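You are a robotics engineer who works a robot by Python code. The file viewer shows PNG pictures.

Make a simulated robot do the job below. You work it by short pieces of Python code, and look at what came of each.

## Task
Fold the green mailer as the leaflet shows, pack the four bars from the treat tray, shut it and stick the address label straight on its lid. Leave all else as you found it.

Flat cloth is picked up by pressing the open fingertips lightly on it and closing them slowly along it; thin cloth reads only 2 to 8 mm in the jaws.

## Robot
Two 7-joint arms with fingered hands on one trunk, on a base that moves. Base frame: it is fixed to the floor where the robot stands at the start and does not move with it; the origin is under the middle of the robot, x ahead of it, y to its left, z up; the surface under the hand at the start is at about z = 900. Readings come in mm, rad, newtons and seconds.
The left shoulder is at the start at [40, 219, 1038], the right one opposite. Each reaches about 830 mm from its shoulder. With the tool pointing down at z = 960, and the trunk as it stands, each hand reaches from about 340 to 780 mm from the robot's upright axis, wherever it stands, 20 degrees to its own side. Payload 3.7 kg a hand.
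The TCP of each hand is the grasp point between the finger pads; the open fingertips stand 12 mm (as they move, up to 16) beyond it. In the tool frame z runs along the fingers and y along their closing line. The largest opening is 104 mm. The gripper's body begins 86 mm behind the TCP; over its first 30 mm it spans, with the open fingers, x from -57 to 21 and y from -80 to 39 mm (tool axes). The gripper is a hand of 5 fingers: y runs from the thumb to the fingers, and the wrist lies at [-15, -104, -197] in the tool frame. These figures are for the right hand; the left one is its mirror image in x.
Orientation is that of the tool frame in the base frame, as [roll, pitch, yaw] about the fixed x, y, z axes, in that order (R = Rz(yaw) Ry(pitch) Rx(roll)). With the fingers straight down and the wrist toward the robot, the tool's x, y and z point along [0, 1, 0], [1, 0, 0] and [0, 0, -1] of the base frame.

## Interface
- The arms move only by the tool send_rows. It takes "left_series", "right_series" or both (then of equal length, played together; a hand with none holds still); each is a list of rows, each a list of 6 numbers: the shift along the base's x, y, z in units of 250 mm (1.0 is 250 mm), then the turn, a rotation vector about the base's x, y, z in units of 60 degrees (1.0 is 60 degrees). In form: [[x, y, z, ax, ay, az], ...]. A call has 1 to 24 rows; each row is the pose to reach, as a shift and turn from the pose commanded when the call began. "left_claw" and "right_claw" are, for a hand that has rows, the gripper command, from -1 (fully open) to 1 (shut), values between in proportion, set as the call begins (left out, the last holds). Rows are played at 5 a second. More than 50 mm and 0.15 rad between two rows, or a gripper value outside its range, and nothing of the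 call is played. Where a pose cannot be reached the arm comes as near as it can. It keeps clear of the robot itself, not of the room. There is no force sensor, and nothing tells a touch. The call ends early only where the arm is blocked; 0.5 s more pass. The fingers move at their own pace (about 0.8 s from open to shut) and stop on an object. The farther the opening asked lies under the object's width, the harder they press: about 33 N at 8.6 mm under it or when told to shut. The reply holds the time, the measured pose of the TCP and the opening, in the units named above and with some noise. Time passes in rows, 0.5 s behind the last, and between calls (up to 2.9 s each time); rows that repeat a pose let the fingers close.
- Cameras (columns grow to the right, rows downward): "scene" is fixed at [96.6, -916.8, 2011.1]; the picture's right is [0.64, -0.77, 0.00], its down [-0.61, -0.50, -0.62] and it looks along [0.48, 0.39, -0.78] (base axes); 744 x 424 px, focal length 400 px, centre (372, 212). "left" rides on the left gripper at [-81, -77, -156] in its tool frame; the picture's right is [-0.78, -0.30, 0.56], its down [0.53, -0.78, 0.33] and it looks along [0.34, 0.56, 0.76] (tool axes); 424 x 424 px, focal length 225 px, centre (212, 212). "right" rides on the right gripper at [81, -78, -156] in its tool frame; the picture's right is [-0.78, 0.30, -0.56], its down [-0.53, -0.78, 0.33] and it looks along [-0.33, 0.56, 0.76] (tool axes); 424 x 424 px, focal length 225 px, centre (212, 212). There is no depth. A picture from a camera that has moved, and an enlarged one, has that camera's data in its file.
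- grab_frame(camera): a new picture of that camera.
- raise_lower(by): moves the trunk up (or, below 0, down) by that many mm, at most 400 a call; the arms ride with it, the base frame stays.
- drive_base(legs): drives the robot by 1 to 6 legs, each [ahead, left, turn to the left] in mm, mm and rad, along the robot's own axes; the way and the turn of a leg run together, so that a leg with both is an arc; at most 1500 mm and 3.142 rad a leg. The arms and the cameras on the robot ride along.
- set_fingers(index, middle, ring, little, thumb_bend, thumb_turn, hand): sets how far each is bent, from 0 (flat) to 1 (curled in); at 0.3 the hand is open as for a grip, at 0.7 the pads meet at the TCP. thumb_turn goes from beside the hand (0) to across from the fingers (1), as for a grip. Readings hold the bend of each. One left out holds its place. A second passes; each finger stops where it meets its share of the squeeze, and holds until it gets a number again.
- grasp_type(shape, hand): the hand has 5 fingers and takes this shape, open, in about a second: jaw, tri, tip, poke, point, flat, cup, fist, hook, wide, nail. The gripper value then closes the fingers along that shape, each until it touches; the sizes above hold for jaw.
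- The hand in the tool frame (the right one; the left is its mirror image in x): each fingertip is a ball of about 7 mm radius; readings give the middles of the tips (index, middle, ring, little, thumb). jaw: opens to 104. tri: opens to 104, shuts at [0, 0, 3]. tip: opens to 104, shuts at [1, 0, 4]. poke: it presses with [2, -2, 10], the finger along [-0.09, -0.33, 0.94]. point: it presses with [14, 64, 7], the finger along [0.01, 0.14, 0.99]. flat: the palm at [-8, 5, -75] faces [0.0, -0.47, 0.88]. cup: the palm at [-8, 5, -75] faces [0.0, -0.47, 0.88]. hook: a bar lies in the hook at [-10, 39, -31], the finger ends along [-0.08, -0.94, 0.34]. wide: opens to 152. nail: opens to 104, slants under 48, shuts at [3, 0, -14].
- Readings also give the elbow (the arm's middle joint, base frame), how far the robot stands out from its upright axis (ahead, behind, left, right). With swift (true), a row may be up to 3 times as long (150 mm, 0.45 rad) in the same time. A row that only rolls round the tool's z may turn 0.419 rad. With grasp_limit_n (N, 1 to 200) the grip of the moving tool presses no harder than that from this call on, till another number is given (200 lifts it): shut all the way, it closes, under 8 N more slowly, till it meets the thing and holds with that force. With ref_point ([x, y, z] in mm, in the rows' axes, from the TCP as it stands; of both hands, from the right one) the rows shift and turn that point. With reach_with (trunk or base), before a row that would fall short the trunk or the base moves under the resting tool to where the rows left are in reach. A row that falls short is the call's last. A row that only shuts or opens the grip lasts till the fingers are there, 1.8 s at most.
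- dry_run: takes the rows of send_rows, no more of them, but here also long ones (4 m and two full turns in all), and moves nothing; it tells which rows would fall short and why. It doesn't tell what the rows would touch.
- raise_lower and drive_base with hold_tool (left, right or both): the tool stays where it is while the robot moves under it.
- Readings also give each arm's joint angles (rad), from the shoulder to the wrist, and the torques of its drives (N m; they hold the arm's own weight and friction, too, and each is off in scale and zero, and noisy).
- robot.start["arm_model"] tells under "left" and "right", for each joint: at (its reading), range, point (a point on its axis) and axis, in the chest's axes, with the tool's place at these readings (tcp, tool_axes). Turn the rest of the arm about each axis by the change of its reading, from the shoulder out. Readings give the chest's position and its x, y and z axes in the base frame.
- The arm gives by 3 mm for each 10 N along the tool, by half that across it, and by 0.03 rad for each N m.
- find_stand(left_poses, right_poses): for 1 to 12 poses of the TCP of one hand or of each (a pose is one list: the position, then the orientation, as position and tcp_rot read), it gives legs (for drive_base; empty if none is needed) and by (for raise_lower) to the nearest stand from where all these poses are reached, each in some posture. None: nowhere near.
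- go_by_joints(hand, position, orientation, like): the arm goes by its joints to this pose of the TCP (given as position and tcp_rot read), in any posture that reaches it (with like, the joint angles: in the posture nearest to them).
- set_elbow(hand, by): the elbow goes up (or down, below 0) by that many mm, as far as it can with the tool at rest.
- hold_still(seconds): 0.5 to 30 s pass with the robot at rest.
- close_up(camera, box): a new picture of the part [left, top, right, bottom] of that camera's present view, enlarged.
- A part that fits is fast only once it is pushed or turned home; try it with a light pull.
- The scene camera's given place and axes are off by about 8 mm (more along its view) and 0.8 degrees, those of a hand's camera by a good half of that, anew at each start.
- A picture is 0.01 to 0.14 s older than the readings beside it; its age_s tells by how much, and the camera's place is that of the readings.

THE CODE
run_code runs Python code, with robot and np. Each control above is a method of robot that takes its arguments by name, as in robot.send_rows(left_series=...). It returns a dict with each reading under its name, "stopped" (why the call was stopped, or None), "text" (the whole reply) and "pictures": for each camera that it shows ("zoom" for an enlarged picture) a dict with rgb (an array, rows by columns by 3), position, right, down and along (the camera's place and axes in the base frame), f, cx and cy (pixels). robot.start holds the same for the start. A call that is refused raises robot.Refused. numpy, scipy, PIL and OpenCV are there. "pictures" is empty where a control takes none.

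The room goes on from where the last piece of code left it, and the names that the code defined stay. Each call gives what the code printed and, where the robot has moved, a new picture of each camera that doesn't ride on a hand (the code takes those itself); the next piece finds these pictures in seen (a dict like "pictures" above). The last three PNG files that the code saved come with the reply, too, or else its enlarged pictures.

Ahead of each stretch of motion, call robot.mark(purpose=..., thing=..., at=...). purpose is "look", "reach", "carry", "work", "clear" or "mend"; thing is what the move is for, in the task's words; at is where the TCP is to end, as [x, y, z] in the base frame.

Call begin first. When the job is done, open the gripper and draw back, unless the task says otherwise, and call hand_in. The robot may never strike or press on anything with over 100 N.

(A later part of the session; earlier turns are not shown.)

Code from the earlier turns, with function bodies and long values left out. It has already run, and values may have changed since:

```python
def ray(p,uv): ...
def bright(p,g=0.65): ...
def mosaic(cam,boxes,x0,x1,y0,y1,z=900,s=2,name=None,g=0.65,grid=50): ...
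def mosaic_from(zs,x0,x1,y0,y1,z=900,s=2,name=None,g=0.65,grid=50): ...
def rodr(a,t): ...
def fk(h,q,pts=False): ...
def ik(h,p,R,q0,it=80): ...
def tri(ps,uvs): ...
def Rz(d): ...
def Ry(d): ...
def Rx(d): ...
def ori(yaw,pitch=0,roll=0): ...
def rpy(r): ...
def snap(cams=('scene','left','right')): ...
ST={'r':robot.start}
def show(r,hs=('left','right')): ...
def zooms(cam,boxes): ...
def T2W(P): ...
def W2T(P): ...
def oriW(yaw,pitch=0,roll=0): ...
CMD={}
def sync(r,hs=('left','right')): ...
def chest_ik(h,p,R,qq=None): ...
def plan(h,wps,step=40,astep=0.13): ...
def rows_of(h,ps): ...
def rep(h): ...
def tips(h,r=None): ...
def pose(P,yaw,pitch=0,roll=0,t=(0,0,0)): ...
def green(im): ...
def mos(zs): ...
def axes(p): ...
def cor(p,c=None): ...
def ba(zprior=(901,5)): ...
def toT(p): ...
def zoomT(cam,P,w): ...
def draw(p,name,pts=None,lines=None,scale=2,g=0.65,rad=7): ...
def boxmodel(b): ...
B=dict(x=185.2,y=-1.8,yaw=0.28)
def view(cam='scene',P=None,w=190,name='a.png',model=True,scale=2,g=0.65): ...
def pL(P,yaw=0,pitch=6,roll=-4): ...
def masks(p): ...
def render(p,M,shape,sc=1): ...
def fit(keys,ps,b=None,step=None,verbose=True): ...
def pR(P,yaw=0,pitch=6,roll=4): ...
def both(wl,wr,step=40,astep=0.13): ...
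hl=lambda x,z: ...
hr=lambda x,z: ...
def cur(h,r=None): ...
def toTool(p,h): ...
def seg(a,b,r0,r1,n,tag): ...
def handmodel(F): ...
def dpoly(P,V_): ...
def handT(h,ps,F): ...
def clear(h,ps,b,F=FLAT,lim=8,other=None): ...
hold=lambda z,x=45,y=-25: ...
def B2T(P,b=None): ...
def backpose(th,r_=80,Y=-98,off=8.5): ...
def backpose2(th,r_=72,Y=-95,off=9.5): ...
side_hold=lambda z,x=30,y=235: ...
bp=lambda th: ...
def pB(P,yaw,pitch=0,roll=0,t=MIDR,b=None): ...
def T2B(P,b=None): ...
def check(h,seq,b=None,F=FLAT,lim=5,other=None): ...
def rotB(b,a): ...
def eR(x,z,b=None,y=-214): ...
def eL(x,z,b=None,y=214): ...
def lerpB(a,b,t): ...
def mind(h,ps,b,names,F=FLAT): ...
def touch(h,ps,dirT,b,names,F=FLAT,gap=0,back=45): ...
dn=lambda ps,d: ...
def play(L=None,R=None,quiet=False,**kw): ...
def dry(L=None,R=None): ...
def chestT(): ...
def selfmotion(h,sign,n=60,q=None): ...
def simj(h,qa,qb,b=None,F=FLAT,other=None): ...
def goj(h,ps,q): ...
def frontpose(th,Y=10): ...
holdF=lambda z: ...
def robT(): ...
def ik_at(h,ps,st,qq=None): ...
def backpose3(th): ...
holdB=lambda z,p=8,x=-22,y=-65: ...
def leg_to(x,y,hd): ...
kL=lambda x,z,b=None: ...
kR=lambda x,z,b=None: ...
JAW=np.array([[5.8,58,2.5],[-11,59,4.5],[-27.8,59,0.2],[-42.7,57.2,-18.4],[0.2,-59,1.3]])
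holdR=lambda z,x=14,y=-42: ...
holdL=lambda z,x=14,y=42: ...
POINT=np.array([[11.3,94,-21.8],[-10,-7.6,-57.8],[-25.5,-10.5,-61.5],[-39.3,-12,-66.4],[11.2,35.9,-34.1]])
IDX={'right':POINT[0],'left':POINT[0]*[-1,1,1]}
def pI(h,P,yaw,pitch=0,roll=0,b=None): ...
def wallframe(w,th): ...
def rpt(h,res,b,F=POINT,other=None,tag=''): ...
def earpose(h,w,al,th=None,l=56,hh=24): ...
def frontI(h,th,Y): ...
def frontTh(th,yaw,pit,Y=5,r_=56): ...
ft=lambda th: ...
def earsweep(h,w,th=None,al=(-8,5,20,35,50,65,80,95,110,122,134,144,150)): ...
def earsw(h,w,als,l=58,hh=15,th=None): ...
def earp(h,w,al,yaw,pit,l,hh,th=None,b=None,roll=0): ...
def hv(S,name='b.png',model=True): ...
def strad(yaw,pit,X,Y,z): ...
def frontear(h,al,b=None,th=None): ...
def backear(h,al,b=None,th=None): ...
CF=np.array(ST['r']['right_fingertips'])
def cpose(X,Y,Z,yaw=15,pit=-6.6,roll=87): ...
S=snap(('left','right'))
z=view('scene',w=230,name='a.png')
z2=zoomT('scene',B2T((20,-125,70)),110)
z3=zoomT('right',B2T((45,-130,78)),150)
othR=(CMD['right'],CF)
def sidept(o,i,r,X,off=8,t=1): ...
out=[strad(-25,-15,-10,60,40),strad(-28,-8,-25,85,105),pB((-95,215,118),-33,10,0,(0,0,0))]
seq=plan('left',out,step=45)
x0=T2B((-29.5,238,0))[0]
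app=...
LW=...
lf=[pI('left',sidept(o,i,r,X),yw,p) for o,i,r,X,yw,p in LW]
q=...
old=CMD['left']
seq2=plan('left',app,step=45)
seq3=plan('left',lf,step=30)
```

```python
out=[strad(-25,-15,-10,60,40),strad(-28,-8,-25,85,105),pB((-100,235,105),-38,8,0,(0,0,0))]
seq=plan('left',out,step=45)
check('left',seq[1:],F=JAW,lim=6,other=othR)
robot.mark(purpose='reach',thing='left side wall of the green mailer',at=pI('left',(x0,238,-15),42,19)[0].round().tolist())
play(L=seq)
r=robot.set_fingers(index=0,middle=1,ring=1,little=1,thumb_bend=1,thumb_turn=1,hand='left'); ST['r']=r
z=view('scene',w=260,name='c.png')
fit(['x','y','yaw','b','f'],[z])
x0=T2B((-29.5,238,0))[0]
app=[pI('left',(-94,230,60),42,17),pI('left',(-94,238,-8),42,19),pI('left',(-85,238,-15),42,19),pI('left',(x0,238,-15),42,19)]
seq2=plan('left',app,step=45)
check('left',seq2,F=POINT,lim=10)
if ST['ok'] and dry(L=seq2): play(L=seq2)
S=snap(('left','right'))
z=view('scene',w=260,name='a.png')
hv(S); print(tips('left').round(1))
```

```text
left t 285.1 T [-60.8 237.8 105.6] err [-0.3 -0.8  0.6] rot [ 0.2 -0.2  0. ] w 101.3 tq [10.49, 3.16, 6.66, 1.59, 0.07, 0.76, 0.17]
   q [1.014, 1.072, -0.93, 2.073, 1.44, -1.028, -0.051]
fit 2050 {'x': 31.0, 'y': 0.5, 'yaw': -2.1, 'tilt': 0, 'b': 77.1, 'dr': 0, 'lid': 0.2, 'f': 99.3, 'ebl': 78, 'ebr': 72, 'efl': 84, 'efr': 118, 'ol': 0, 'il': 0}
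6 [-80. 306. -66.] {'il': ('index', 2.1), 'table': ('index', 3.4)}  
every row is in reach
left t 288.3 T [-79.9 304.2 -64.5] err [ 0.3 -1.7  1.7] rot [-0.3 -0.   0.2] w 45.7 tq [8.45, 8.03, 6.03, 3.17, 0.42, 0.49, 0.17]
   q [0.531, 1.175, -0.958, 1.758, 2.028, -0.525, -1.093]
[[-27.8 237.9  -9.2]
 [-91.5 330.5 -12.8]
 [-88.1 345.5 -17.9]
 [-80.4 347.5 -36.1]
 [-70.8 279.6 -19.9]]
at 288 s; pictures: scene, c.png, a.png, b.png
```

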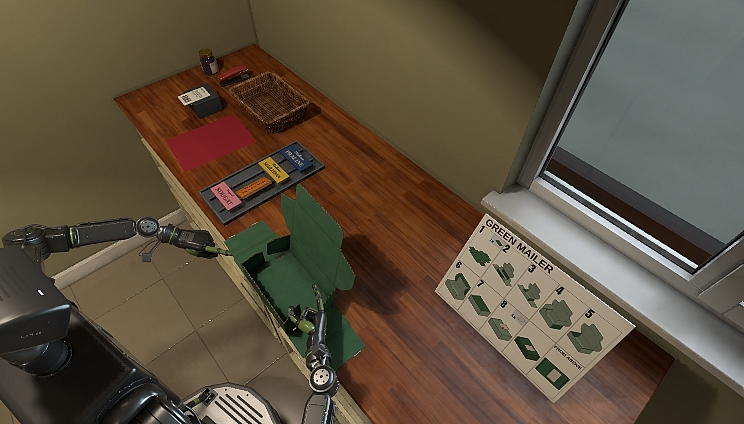

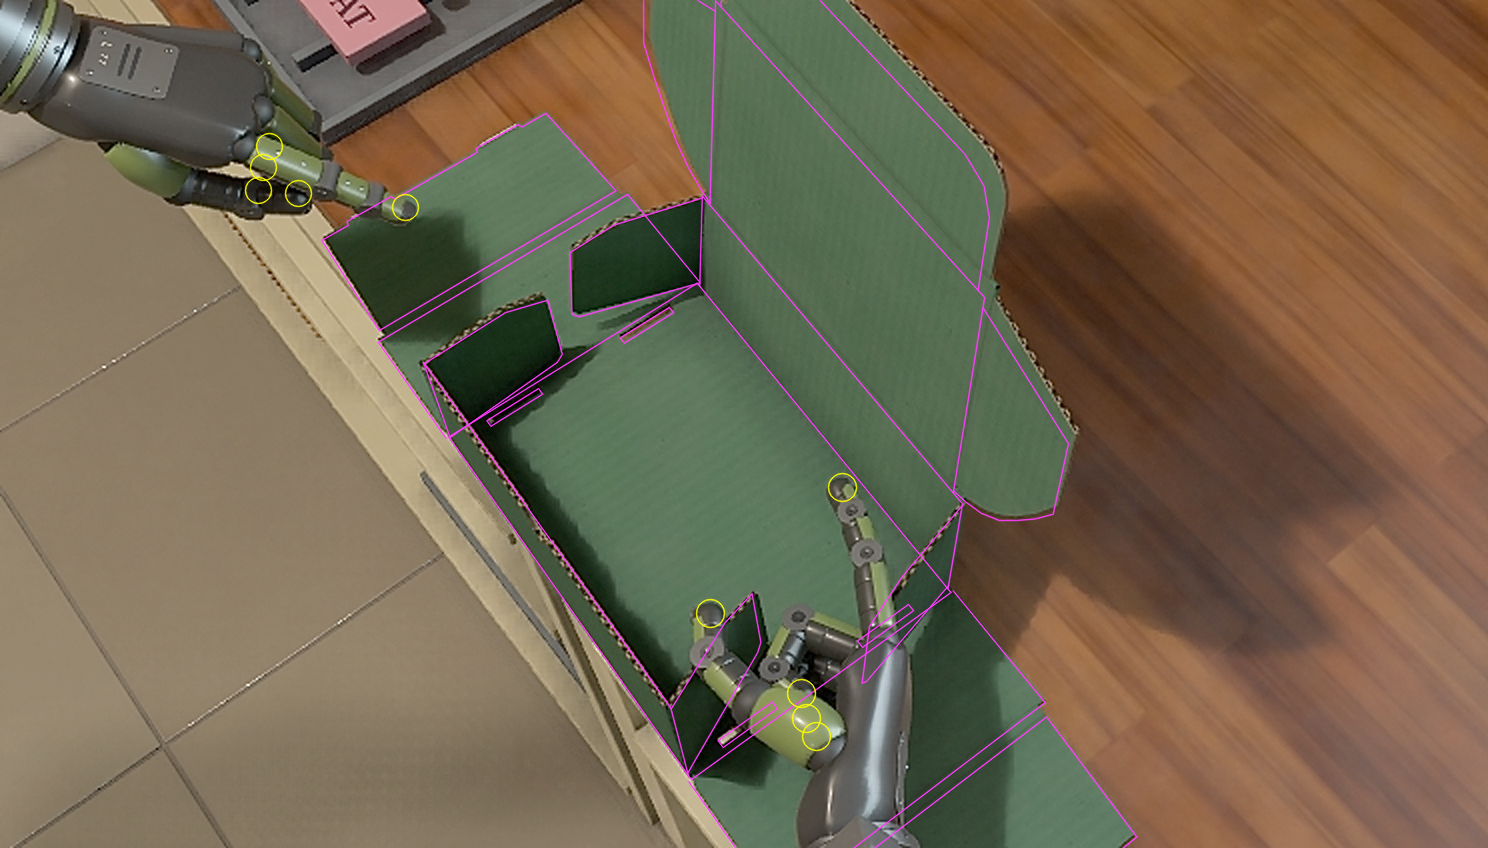

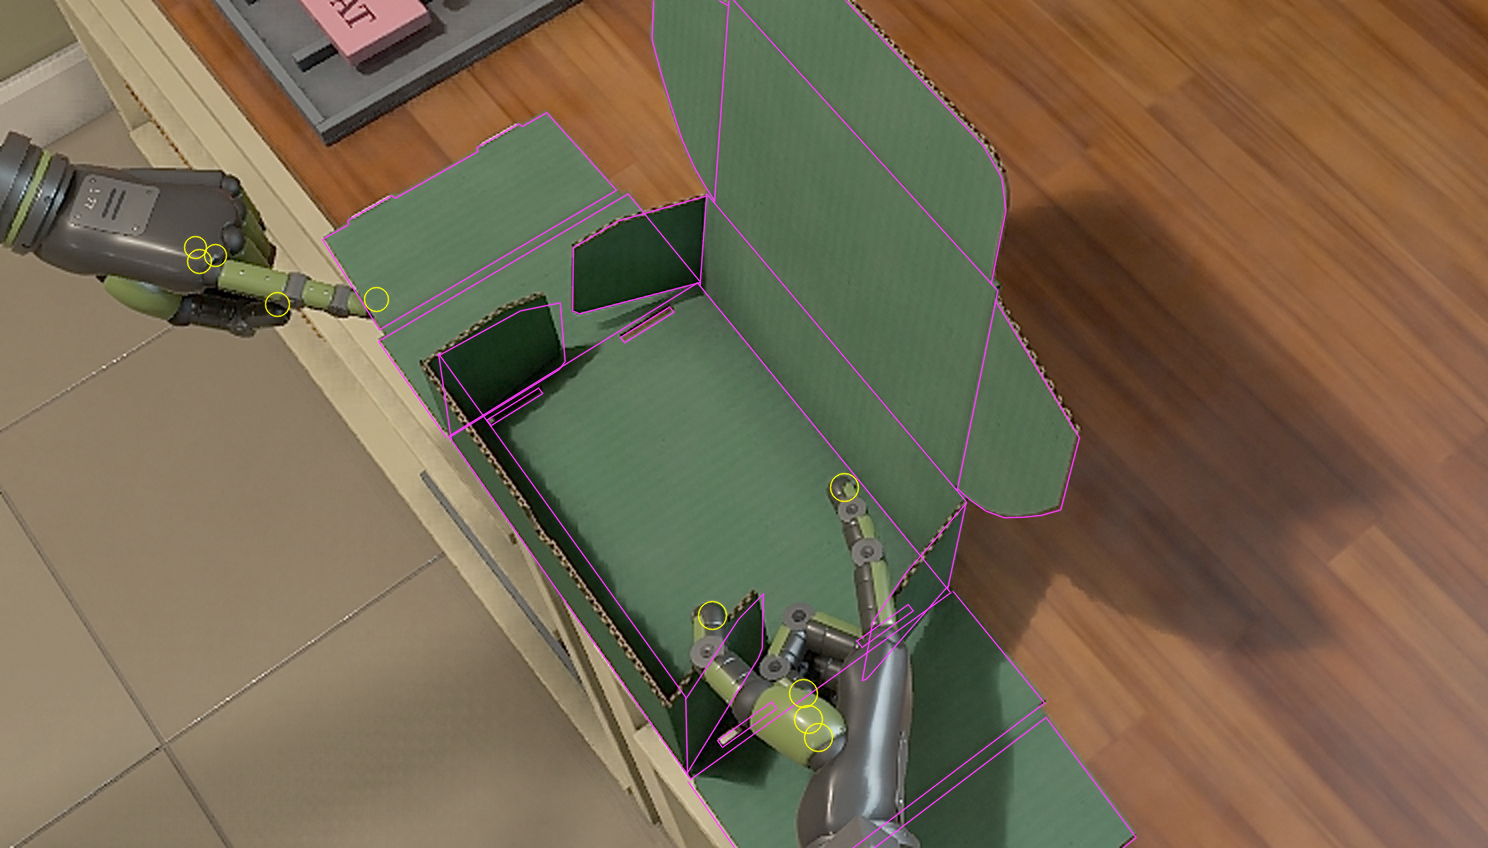

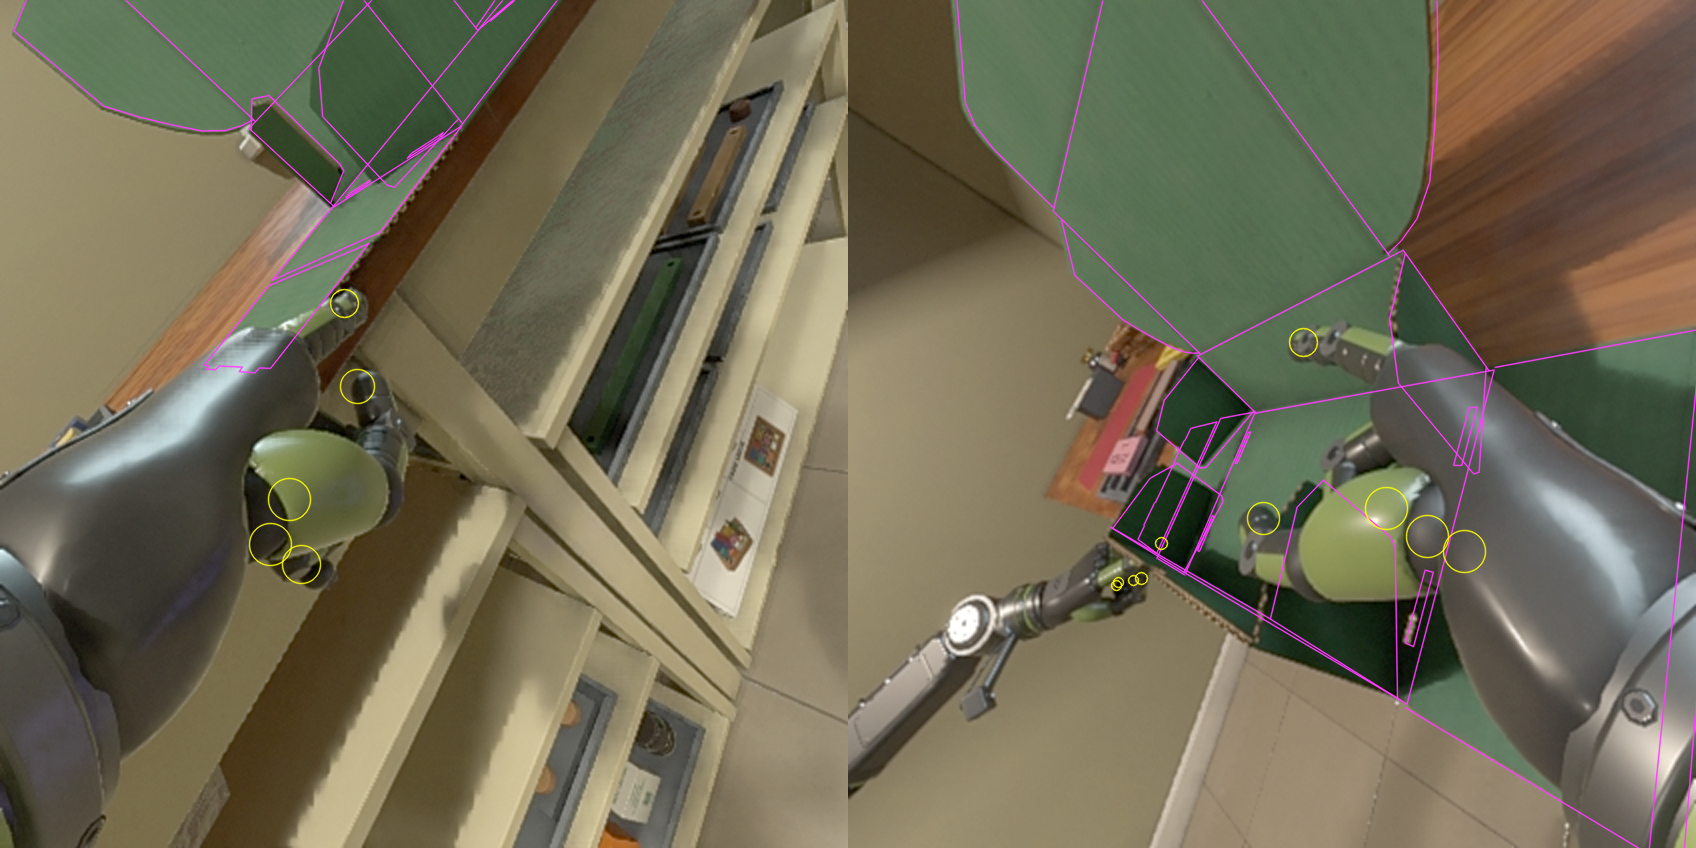

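```python
B['f']=92.5
LW=[(4,4,30,x0,42,19),(11,9,31,x0+1,42,19),(20,14,32,-58,44,20),(32,21,34,-50,50,21),(45,26,38,-42,58,22),(58,31,42,-34,68,22),(70,35,46,-28,78,22)]
lf=[pI('left',sidept(o,i,r,X),yw,p) for o,i,r,X,yw,p in LW]
seq3=plan('left',lf,step=28)
robot.mark(purpose='work',thing='left side wall of the green mailer',at=seq3[-1][0].round().tolist())
play(L=seq3)
B.update(ol=70,il=35,ebl=88,efl=88)
S=snap(('left','right'))
z=view('scene',w=260,name='a.png')
hv(S); print(T2B(tips('left')).round(1))
```

```text
left t 291.2 T [  6.3 227.4  73.7] err [0.4 0.2 1.4] rot [-0.  -0.3 -0.2] w 41.8 tq [13.69, 3.06, 6.03, 2.57, 0.96, 0.38, 0.08]
   q [1.052, 0.719, -0.932, 1.321, 2.089, -1.34, -1.243]
[[-36.2 146.6 127.9]
 [-29.7 255.1 124.3]
 [-15.1 262.5 128.9]
 [ -5.  265.3 132.4]
 [-40.2 202.5 119.3]]
at 291 s; pictures: scene, a.png, b.png
```

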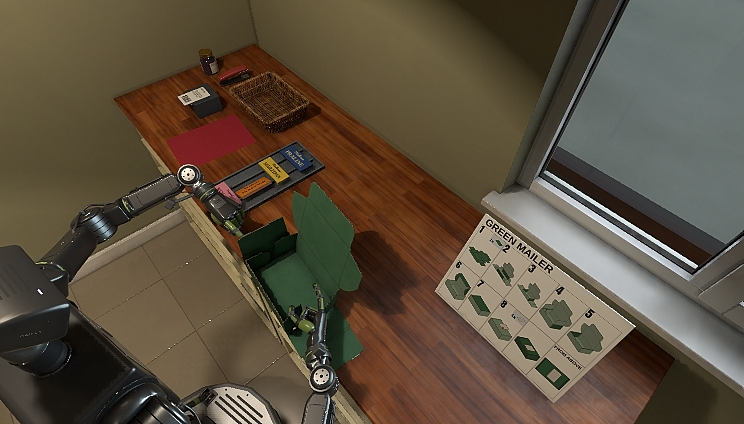

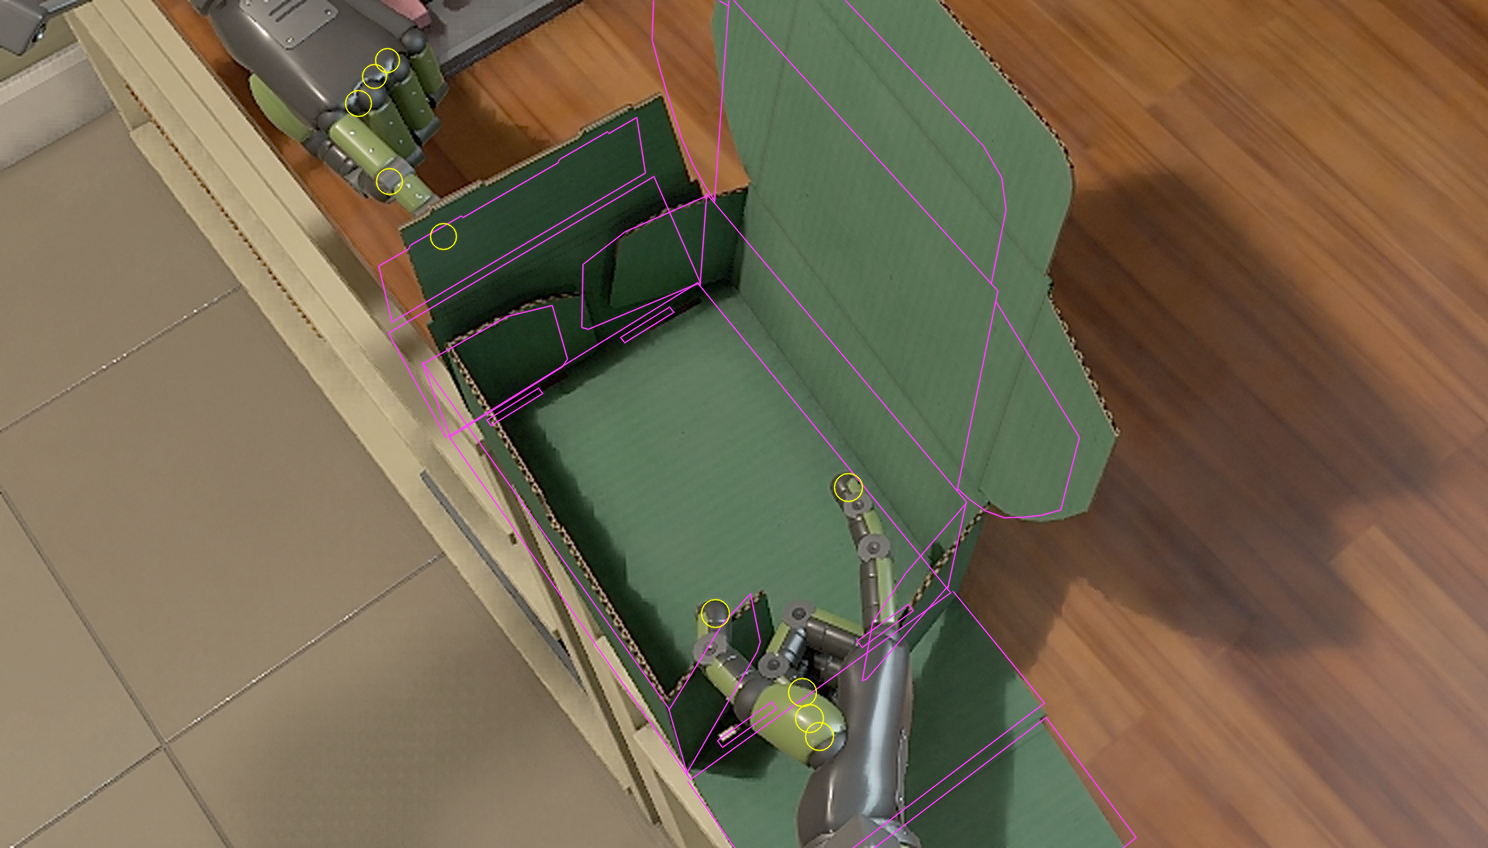

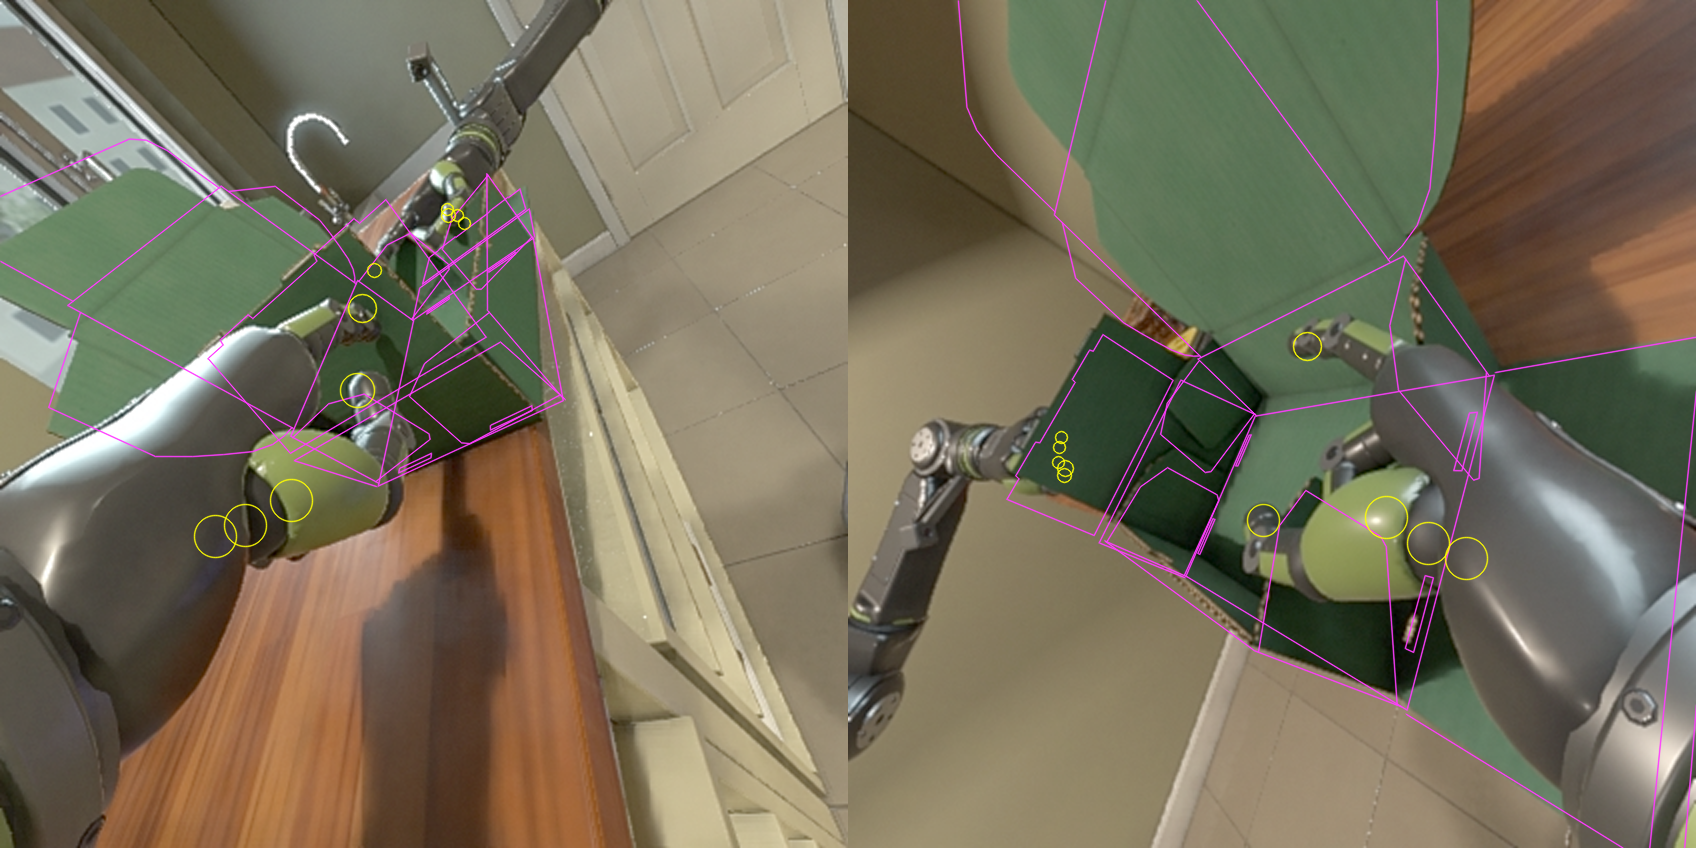

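```python
B.update(x=40,y=-3,yaw=-6,b=70,ol=68,il=22)
fit(['x','y','yaw','b','ol','il'],[z])
z=view('scene',w=260,name='a.png')
hv(S)
```

```text
fit 1761 {'x': 39.7, 'y': -1.5, 'yaw': -5.6, 'tilt': 0, 'b': 72.0, 'dr': 0, 'lid': 0.2, 'f': 92.5, 'ebl': 88, 'ebr': 72, 'efl': 88, 'efr': 118, 'ol': 72.4, 'il': 25.0}
at 291 s; pictures: a.png, b.png
```

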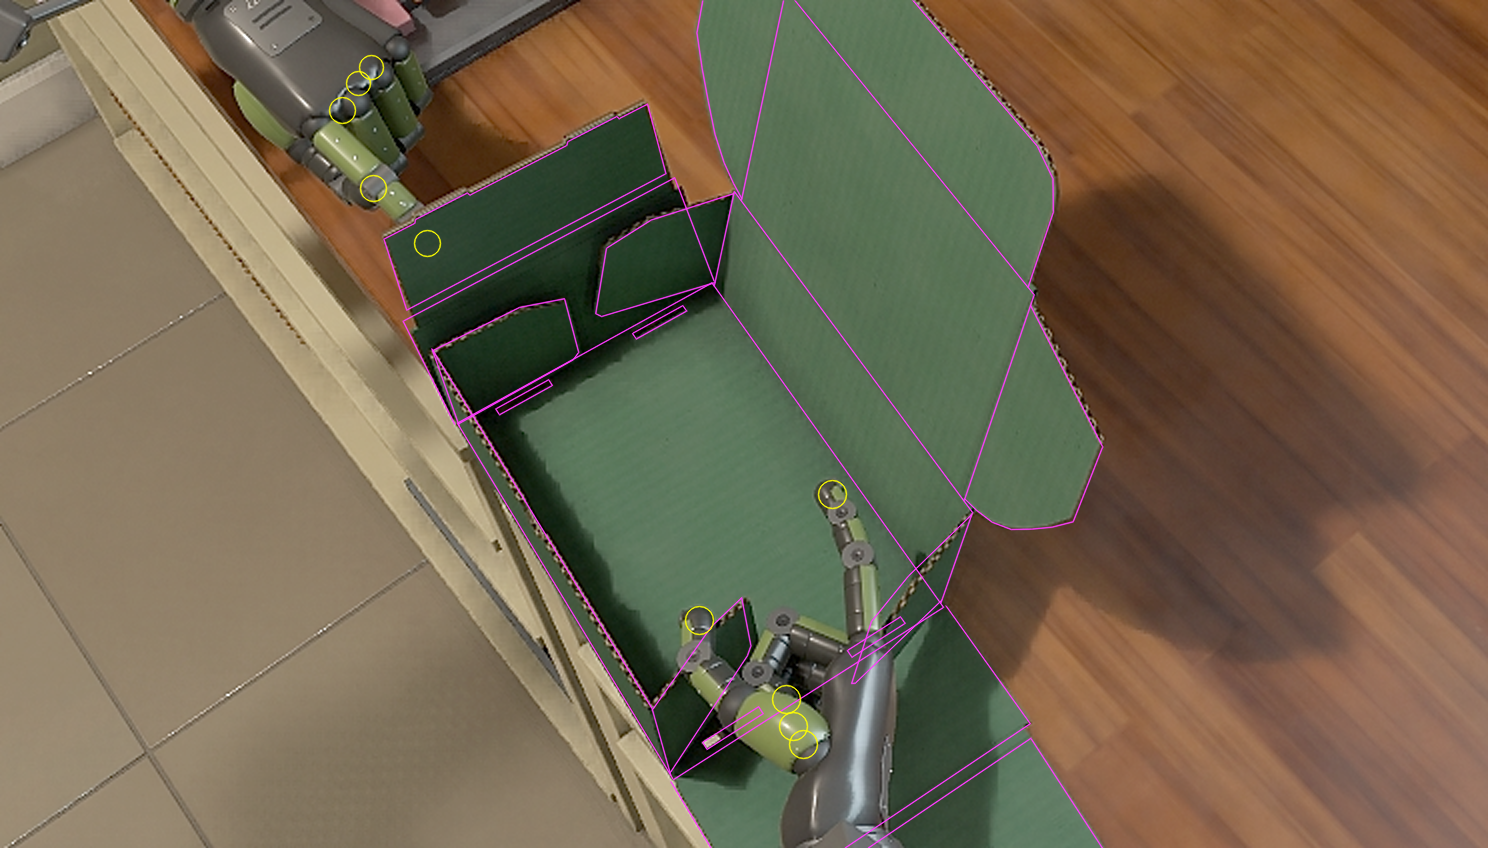

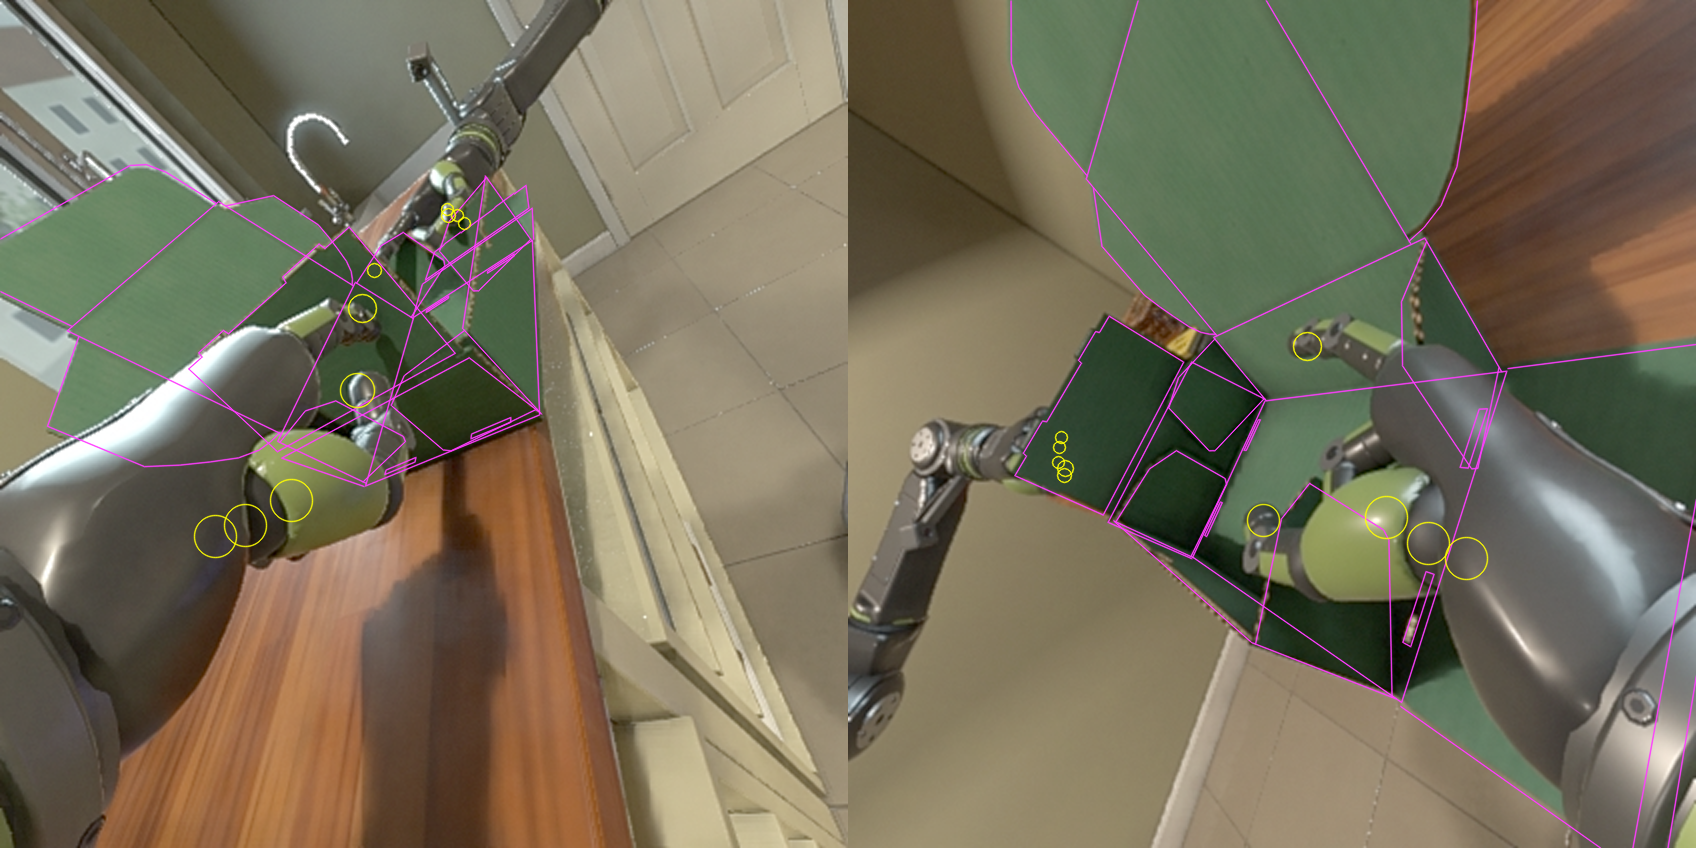

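```python
B.update(ol=75,il=20)
print(T2B(tips('right')).round(1), cur('right')[0])
OPN=np.array([[11.8,97,-25.7],CF[1],CF[2],CF[3],[-0.5,-63,0]]); CLS=np.array([[8.4,72.9,-3.4],CF[1],CF[2],CF[3],[0.5,-16,3]])
def cp(X,Y,Z,yaw=12,pit=-5.5,roll=87): return pB((X,Y,Z),yaw,pit,roll,(0,0,0))
for yaw in (8,12,16):
    ps=cp(-20,-113,90,yaw); q,e,er=chest_ik('right',*ps)
    print(yaw,np.round(q,2),round(e,1)); 
    for F in (OPN,CLS): print('   ',T2B(W2T(F[[0,4]]@ps[1].T+ps[0])).round(1).tolist())
    print('    midPIP',T2B(W2T(np.array([-3,20,-36])@ps[1].T+ps[0])).round(1))
```

```text
[[  49.6  -75.7   83.7]
 [ -20.9 -148.9   69. ]
 [ -23.1 -156.6   55.5]
 [ -22.4 -161.9   43.3]
 [ -36.   -93.7   78.1]] [ -0.86 -90.27  75.1 ]
8 [-0.2   1.04 -0.18  2.06  2.39 -0.22  0.13] 0.0
    [[80.3, -124.2, 93.8], [-82.1, -121.8, 95.5]]
    [[53.1, -105.7, 91.5], [-36.2, -112.2, 91.9]]
    midPIP [   4.6 -146.    87. ]
12 [-0.16  1.03 -0.19  2.    2.4  -0.33  0.12] 0.0
    [[80.9, -117.2, 93.8], [-81.4, -126.1, 95.5]]
    [[52.4, -100.6, 91.5], [-36.2, -113.3, 91.9]]
    midPIP [   6.9 -144.2   87. ]
16 [-0.11  1.02 -0.2   1.95  2.41 -0.44  0.11] 0.0
    [[80.9, -110.1, 93.8], [-80.3, -130.3, 95.5]]
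    [[51.4, -95.6, 91.5], [-36.1, -114.5, 91.9]]
    midPIP [   9.  -142.3   87. ]
at 291 s; pictures: none, as the robot has not moved
```

```python
tipL=T2B(W2T(CMD['left'][0]+CMD['left'][1]@IDX['left'])); print(tipL)
bl=[pI('left',sidept(62,14,42,tipL[0]),72,22),pI('left',sidept(50,6,40,tipL[0]),70,22),pI('left',sidept(45,3,38,tipL[0]),69,22)]
Ls=plan('left',bl,step=30)
c0=T2B(W2T(CMD['right'][0])); print(c0)
Rs=[CMD['right']]*(len(Ls)-1)+plan('right',[cp(c0[0],c0[1]-4,86,17,-6.5),cp(-27,-108,98,14),cp(-19,-108,102,12)],step=30)
robot.mark(purpose='mend',thing='right ears of the green mailer',at=Rs[-1][0].round().tolist())
play(L=Ls,R=Rs)
r=robot.set_fingers(index=0.0,thumb_bend=0.3,hand='right'); ST['r']=r; print(r['right_fingertips'],r['right_bend'])
B.update(f=62,efr=81,ol=45,il=3,efl=84,ebl=78)
S=snap(('left','right'))
z=view('scene',w=260,name='a.png')
fit(['x','y','yaw','b','ol','f'],[z])
z=view('scene',w=260,name='a.png')
hv(S); print(T2B(tips('right')).round(1))
```

```text
[-45.71 145.11 127.76]
[-31.72 -93.17  71.87]
left t 294.1 T [  4.6 294.9  28.2] err [-0.4 -0.5 -0.5] rot [0.1 0.1 0. ] w 44.4 tq [14.22, 4.2, 5.72, 2.81, 1.16, 0.18, 0.11]
   q [0.99, 0.784, -0.92, 1.178, 2.124, -1.349, -1.396]
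right t 294.1 T [  10.3 -108.1  100.6] err [ 0.  -1.  -1.4] rot [-0.3  0.   0.2] w 74.6 tq [6.02, 8.45, 6.2, 3.9, 0.17, 0.21, -0.03]
   q [-0.14, 1.073, -0.201, 2.046, 2.381, -0.291, 0.18]
[[11.6, 96.0, -23.7], [-9.2, -7.3, -57.1], [-24.3, -9.9, -62.5], [-36.8, -9.5, -67.1], [0.5, -60.3, 1.8]] [0.0, 1.0, 1.0, 1.0, 0.34, 0.97]
fit 1755 {'x': 32.0, 'y': -6.2, 'yaw': -2.1, 'tilt': 0, 'b': 72.0, 'dr': 0, 'lid': 0.2, 'f': 70.8, 'ebl': 78, 'ebr': 72, 'efl': 84, 'efr': 81, 'ol': 46.3, 'il': 3}
[[  81.2 -110.8  104.1]
 [ -17.1 -160.7   95.3]
 [ -20.1 -167.5   80.9]
 [ -20.1 -172.8   68.7]
 [ -77.6 -109.8  106.7]]
at 295 s; pictures: scene, a.png, b.png
```

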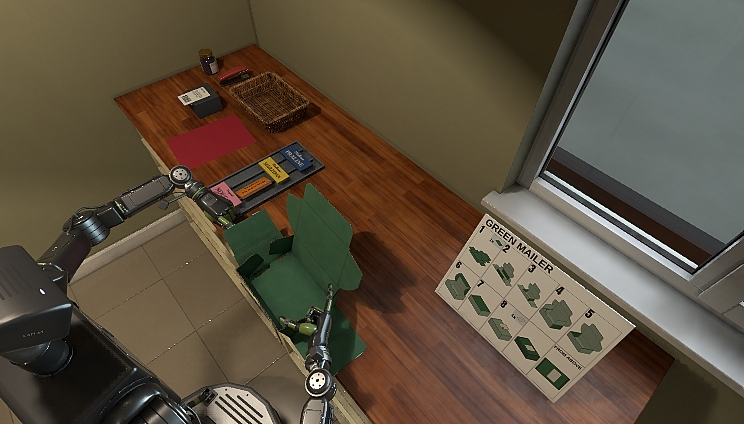

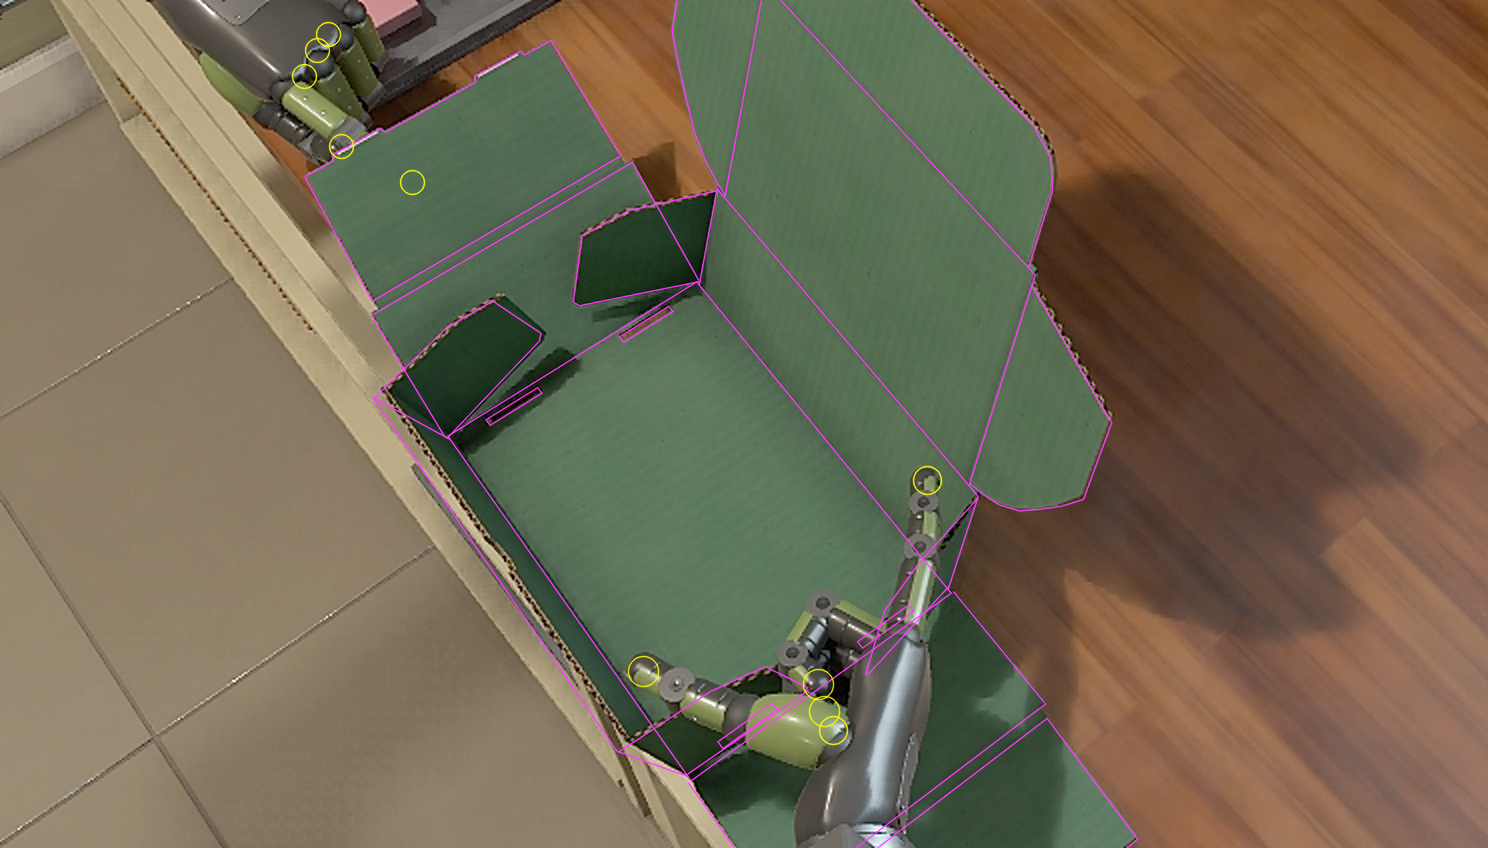

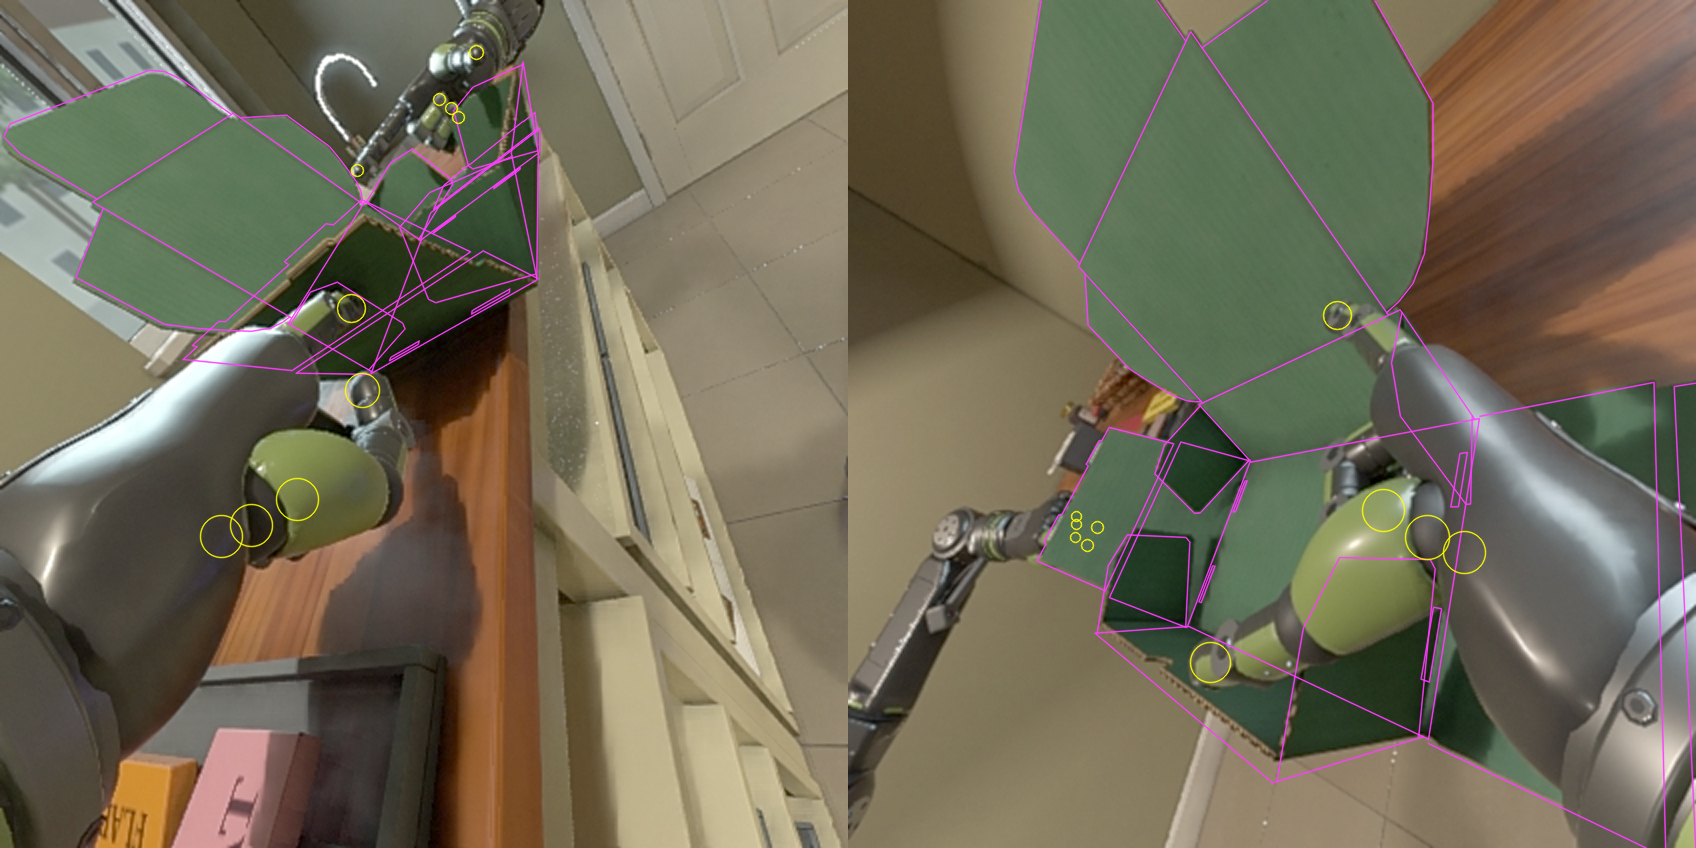

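```python
B['f']=75
seq=plan('right',[cp(-17,-111,93,11),cp(-17,-111,85.5,11),cp(-24,-111,85,11),cp(-31,-111,84.5,11)])
robot.mark(purpose='mend',thing='right ears of the green mailer',at=seq[-1][0].round().tolist())
play(R=seq)
r=robot.set_fingers(index=0.11,thumb_bend=0.7,hand='right'); ST['r']=r; print(r['right_fingertips'],r['right_bend'])
B.update(f=86,b=83)
z=view('scene',w=260,name='c.png')
fit(['x','y','yaw','b','ol'],[z])
print(T2B(tips('right')).round(1))
z=view('scene',w=260,name='c.png')
z2=zoomT('scene',B2T((20,-125,70)),110)
draw(z2,'a.png',pts=tips('right'),lines=[boxmodel(B)[k] for k in ('ebr','efr','b','f')]);
```

```text
right t 296.4 T [  -2.2 -115.    83.2] err [ 0.8  1.  -1.3] rot [-0.4 -0.   0.2] w 143.3 tq [5.77, 7.21, 5.4, 3.49, 0.24, 0.11, -0.03]
   q [-0.208, 1.023, -0.141, 2.004, 2.414, -0.401, 0.089]
[[10.2, 83.3, -12.0], [-8.9, -6.4, -57.9], [-24.3, -9.9, -62.5], [-36.8, -9.5, -67.1], [1.8, 7.8, -1.5]] [0.11, 1.0, 1.0, 1.0, 0.85, 1.0]
fit 5559 {'x': 28.7, 'y': -3.2, 'yaw': -1.0, 'tilt': 0, 'b': 80.5, 'dr': 0, 'lid': 0.2, 'f': 86, 'ebl': 78, 'ebr': 72, 'efl': 84, 'efr': 81, 'ol': 47.2, 'il': 3}
[[  55.4 -109.1   85.6]
 [ -26.  -171.    78.4]
 [ -30.  -177.3   63.7]
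 [ -29.9 -182.7   51.5]
 [ -21.2 -112.3   84.2]]
at 299 s; pictures: scene, c.png, a.png
```

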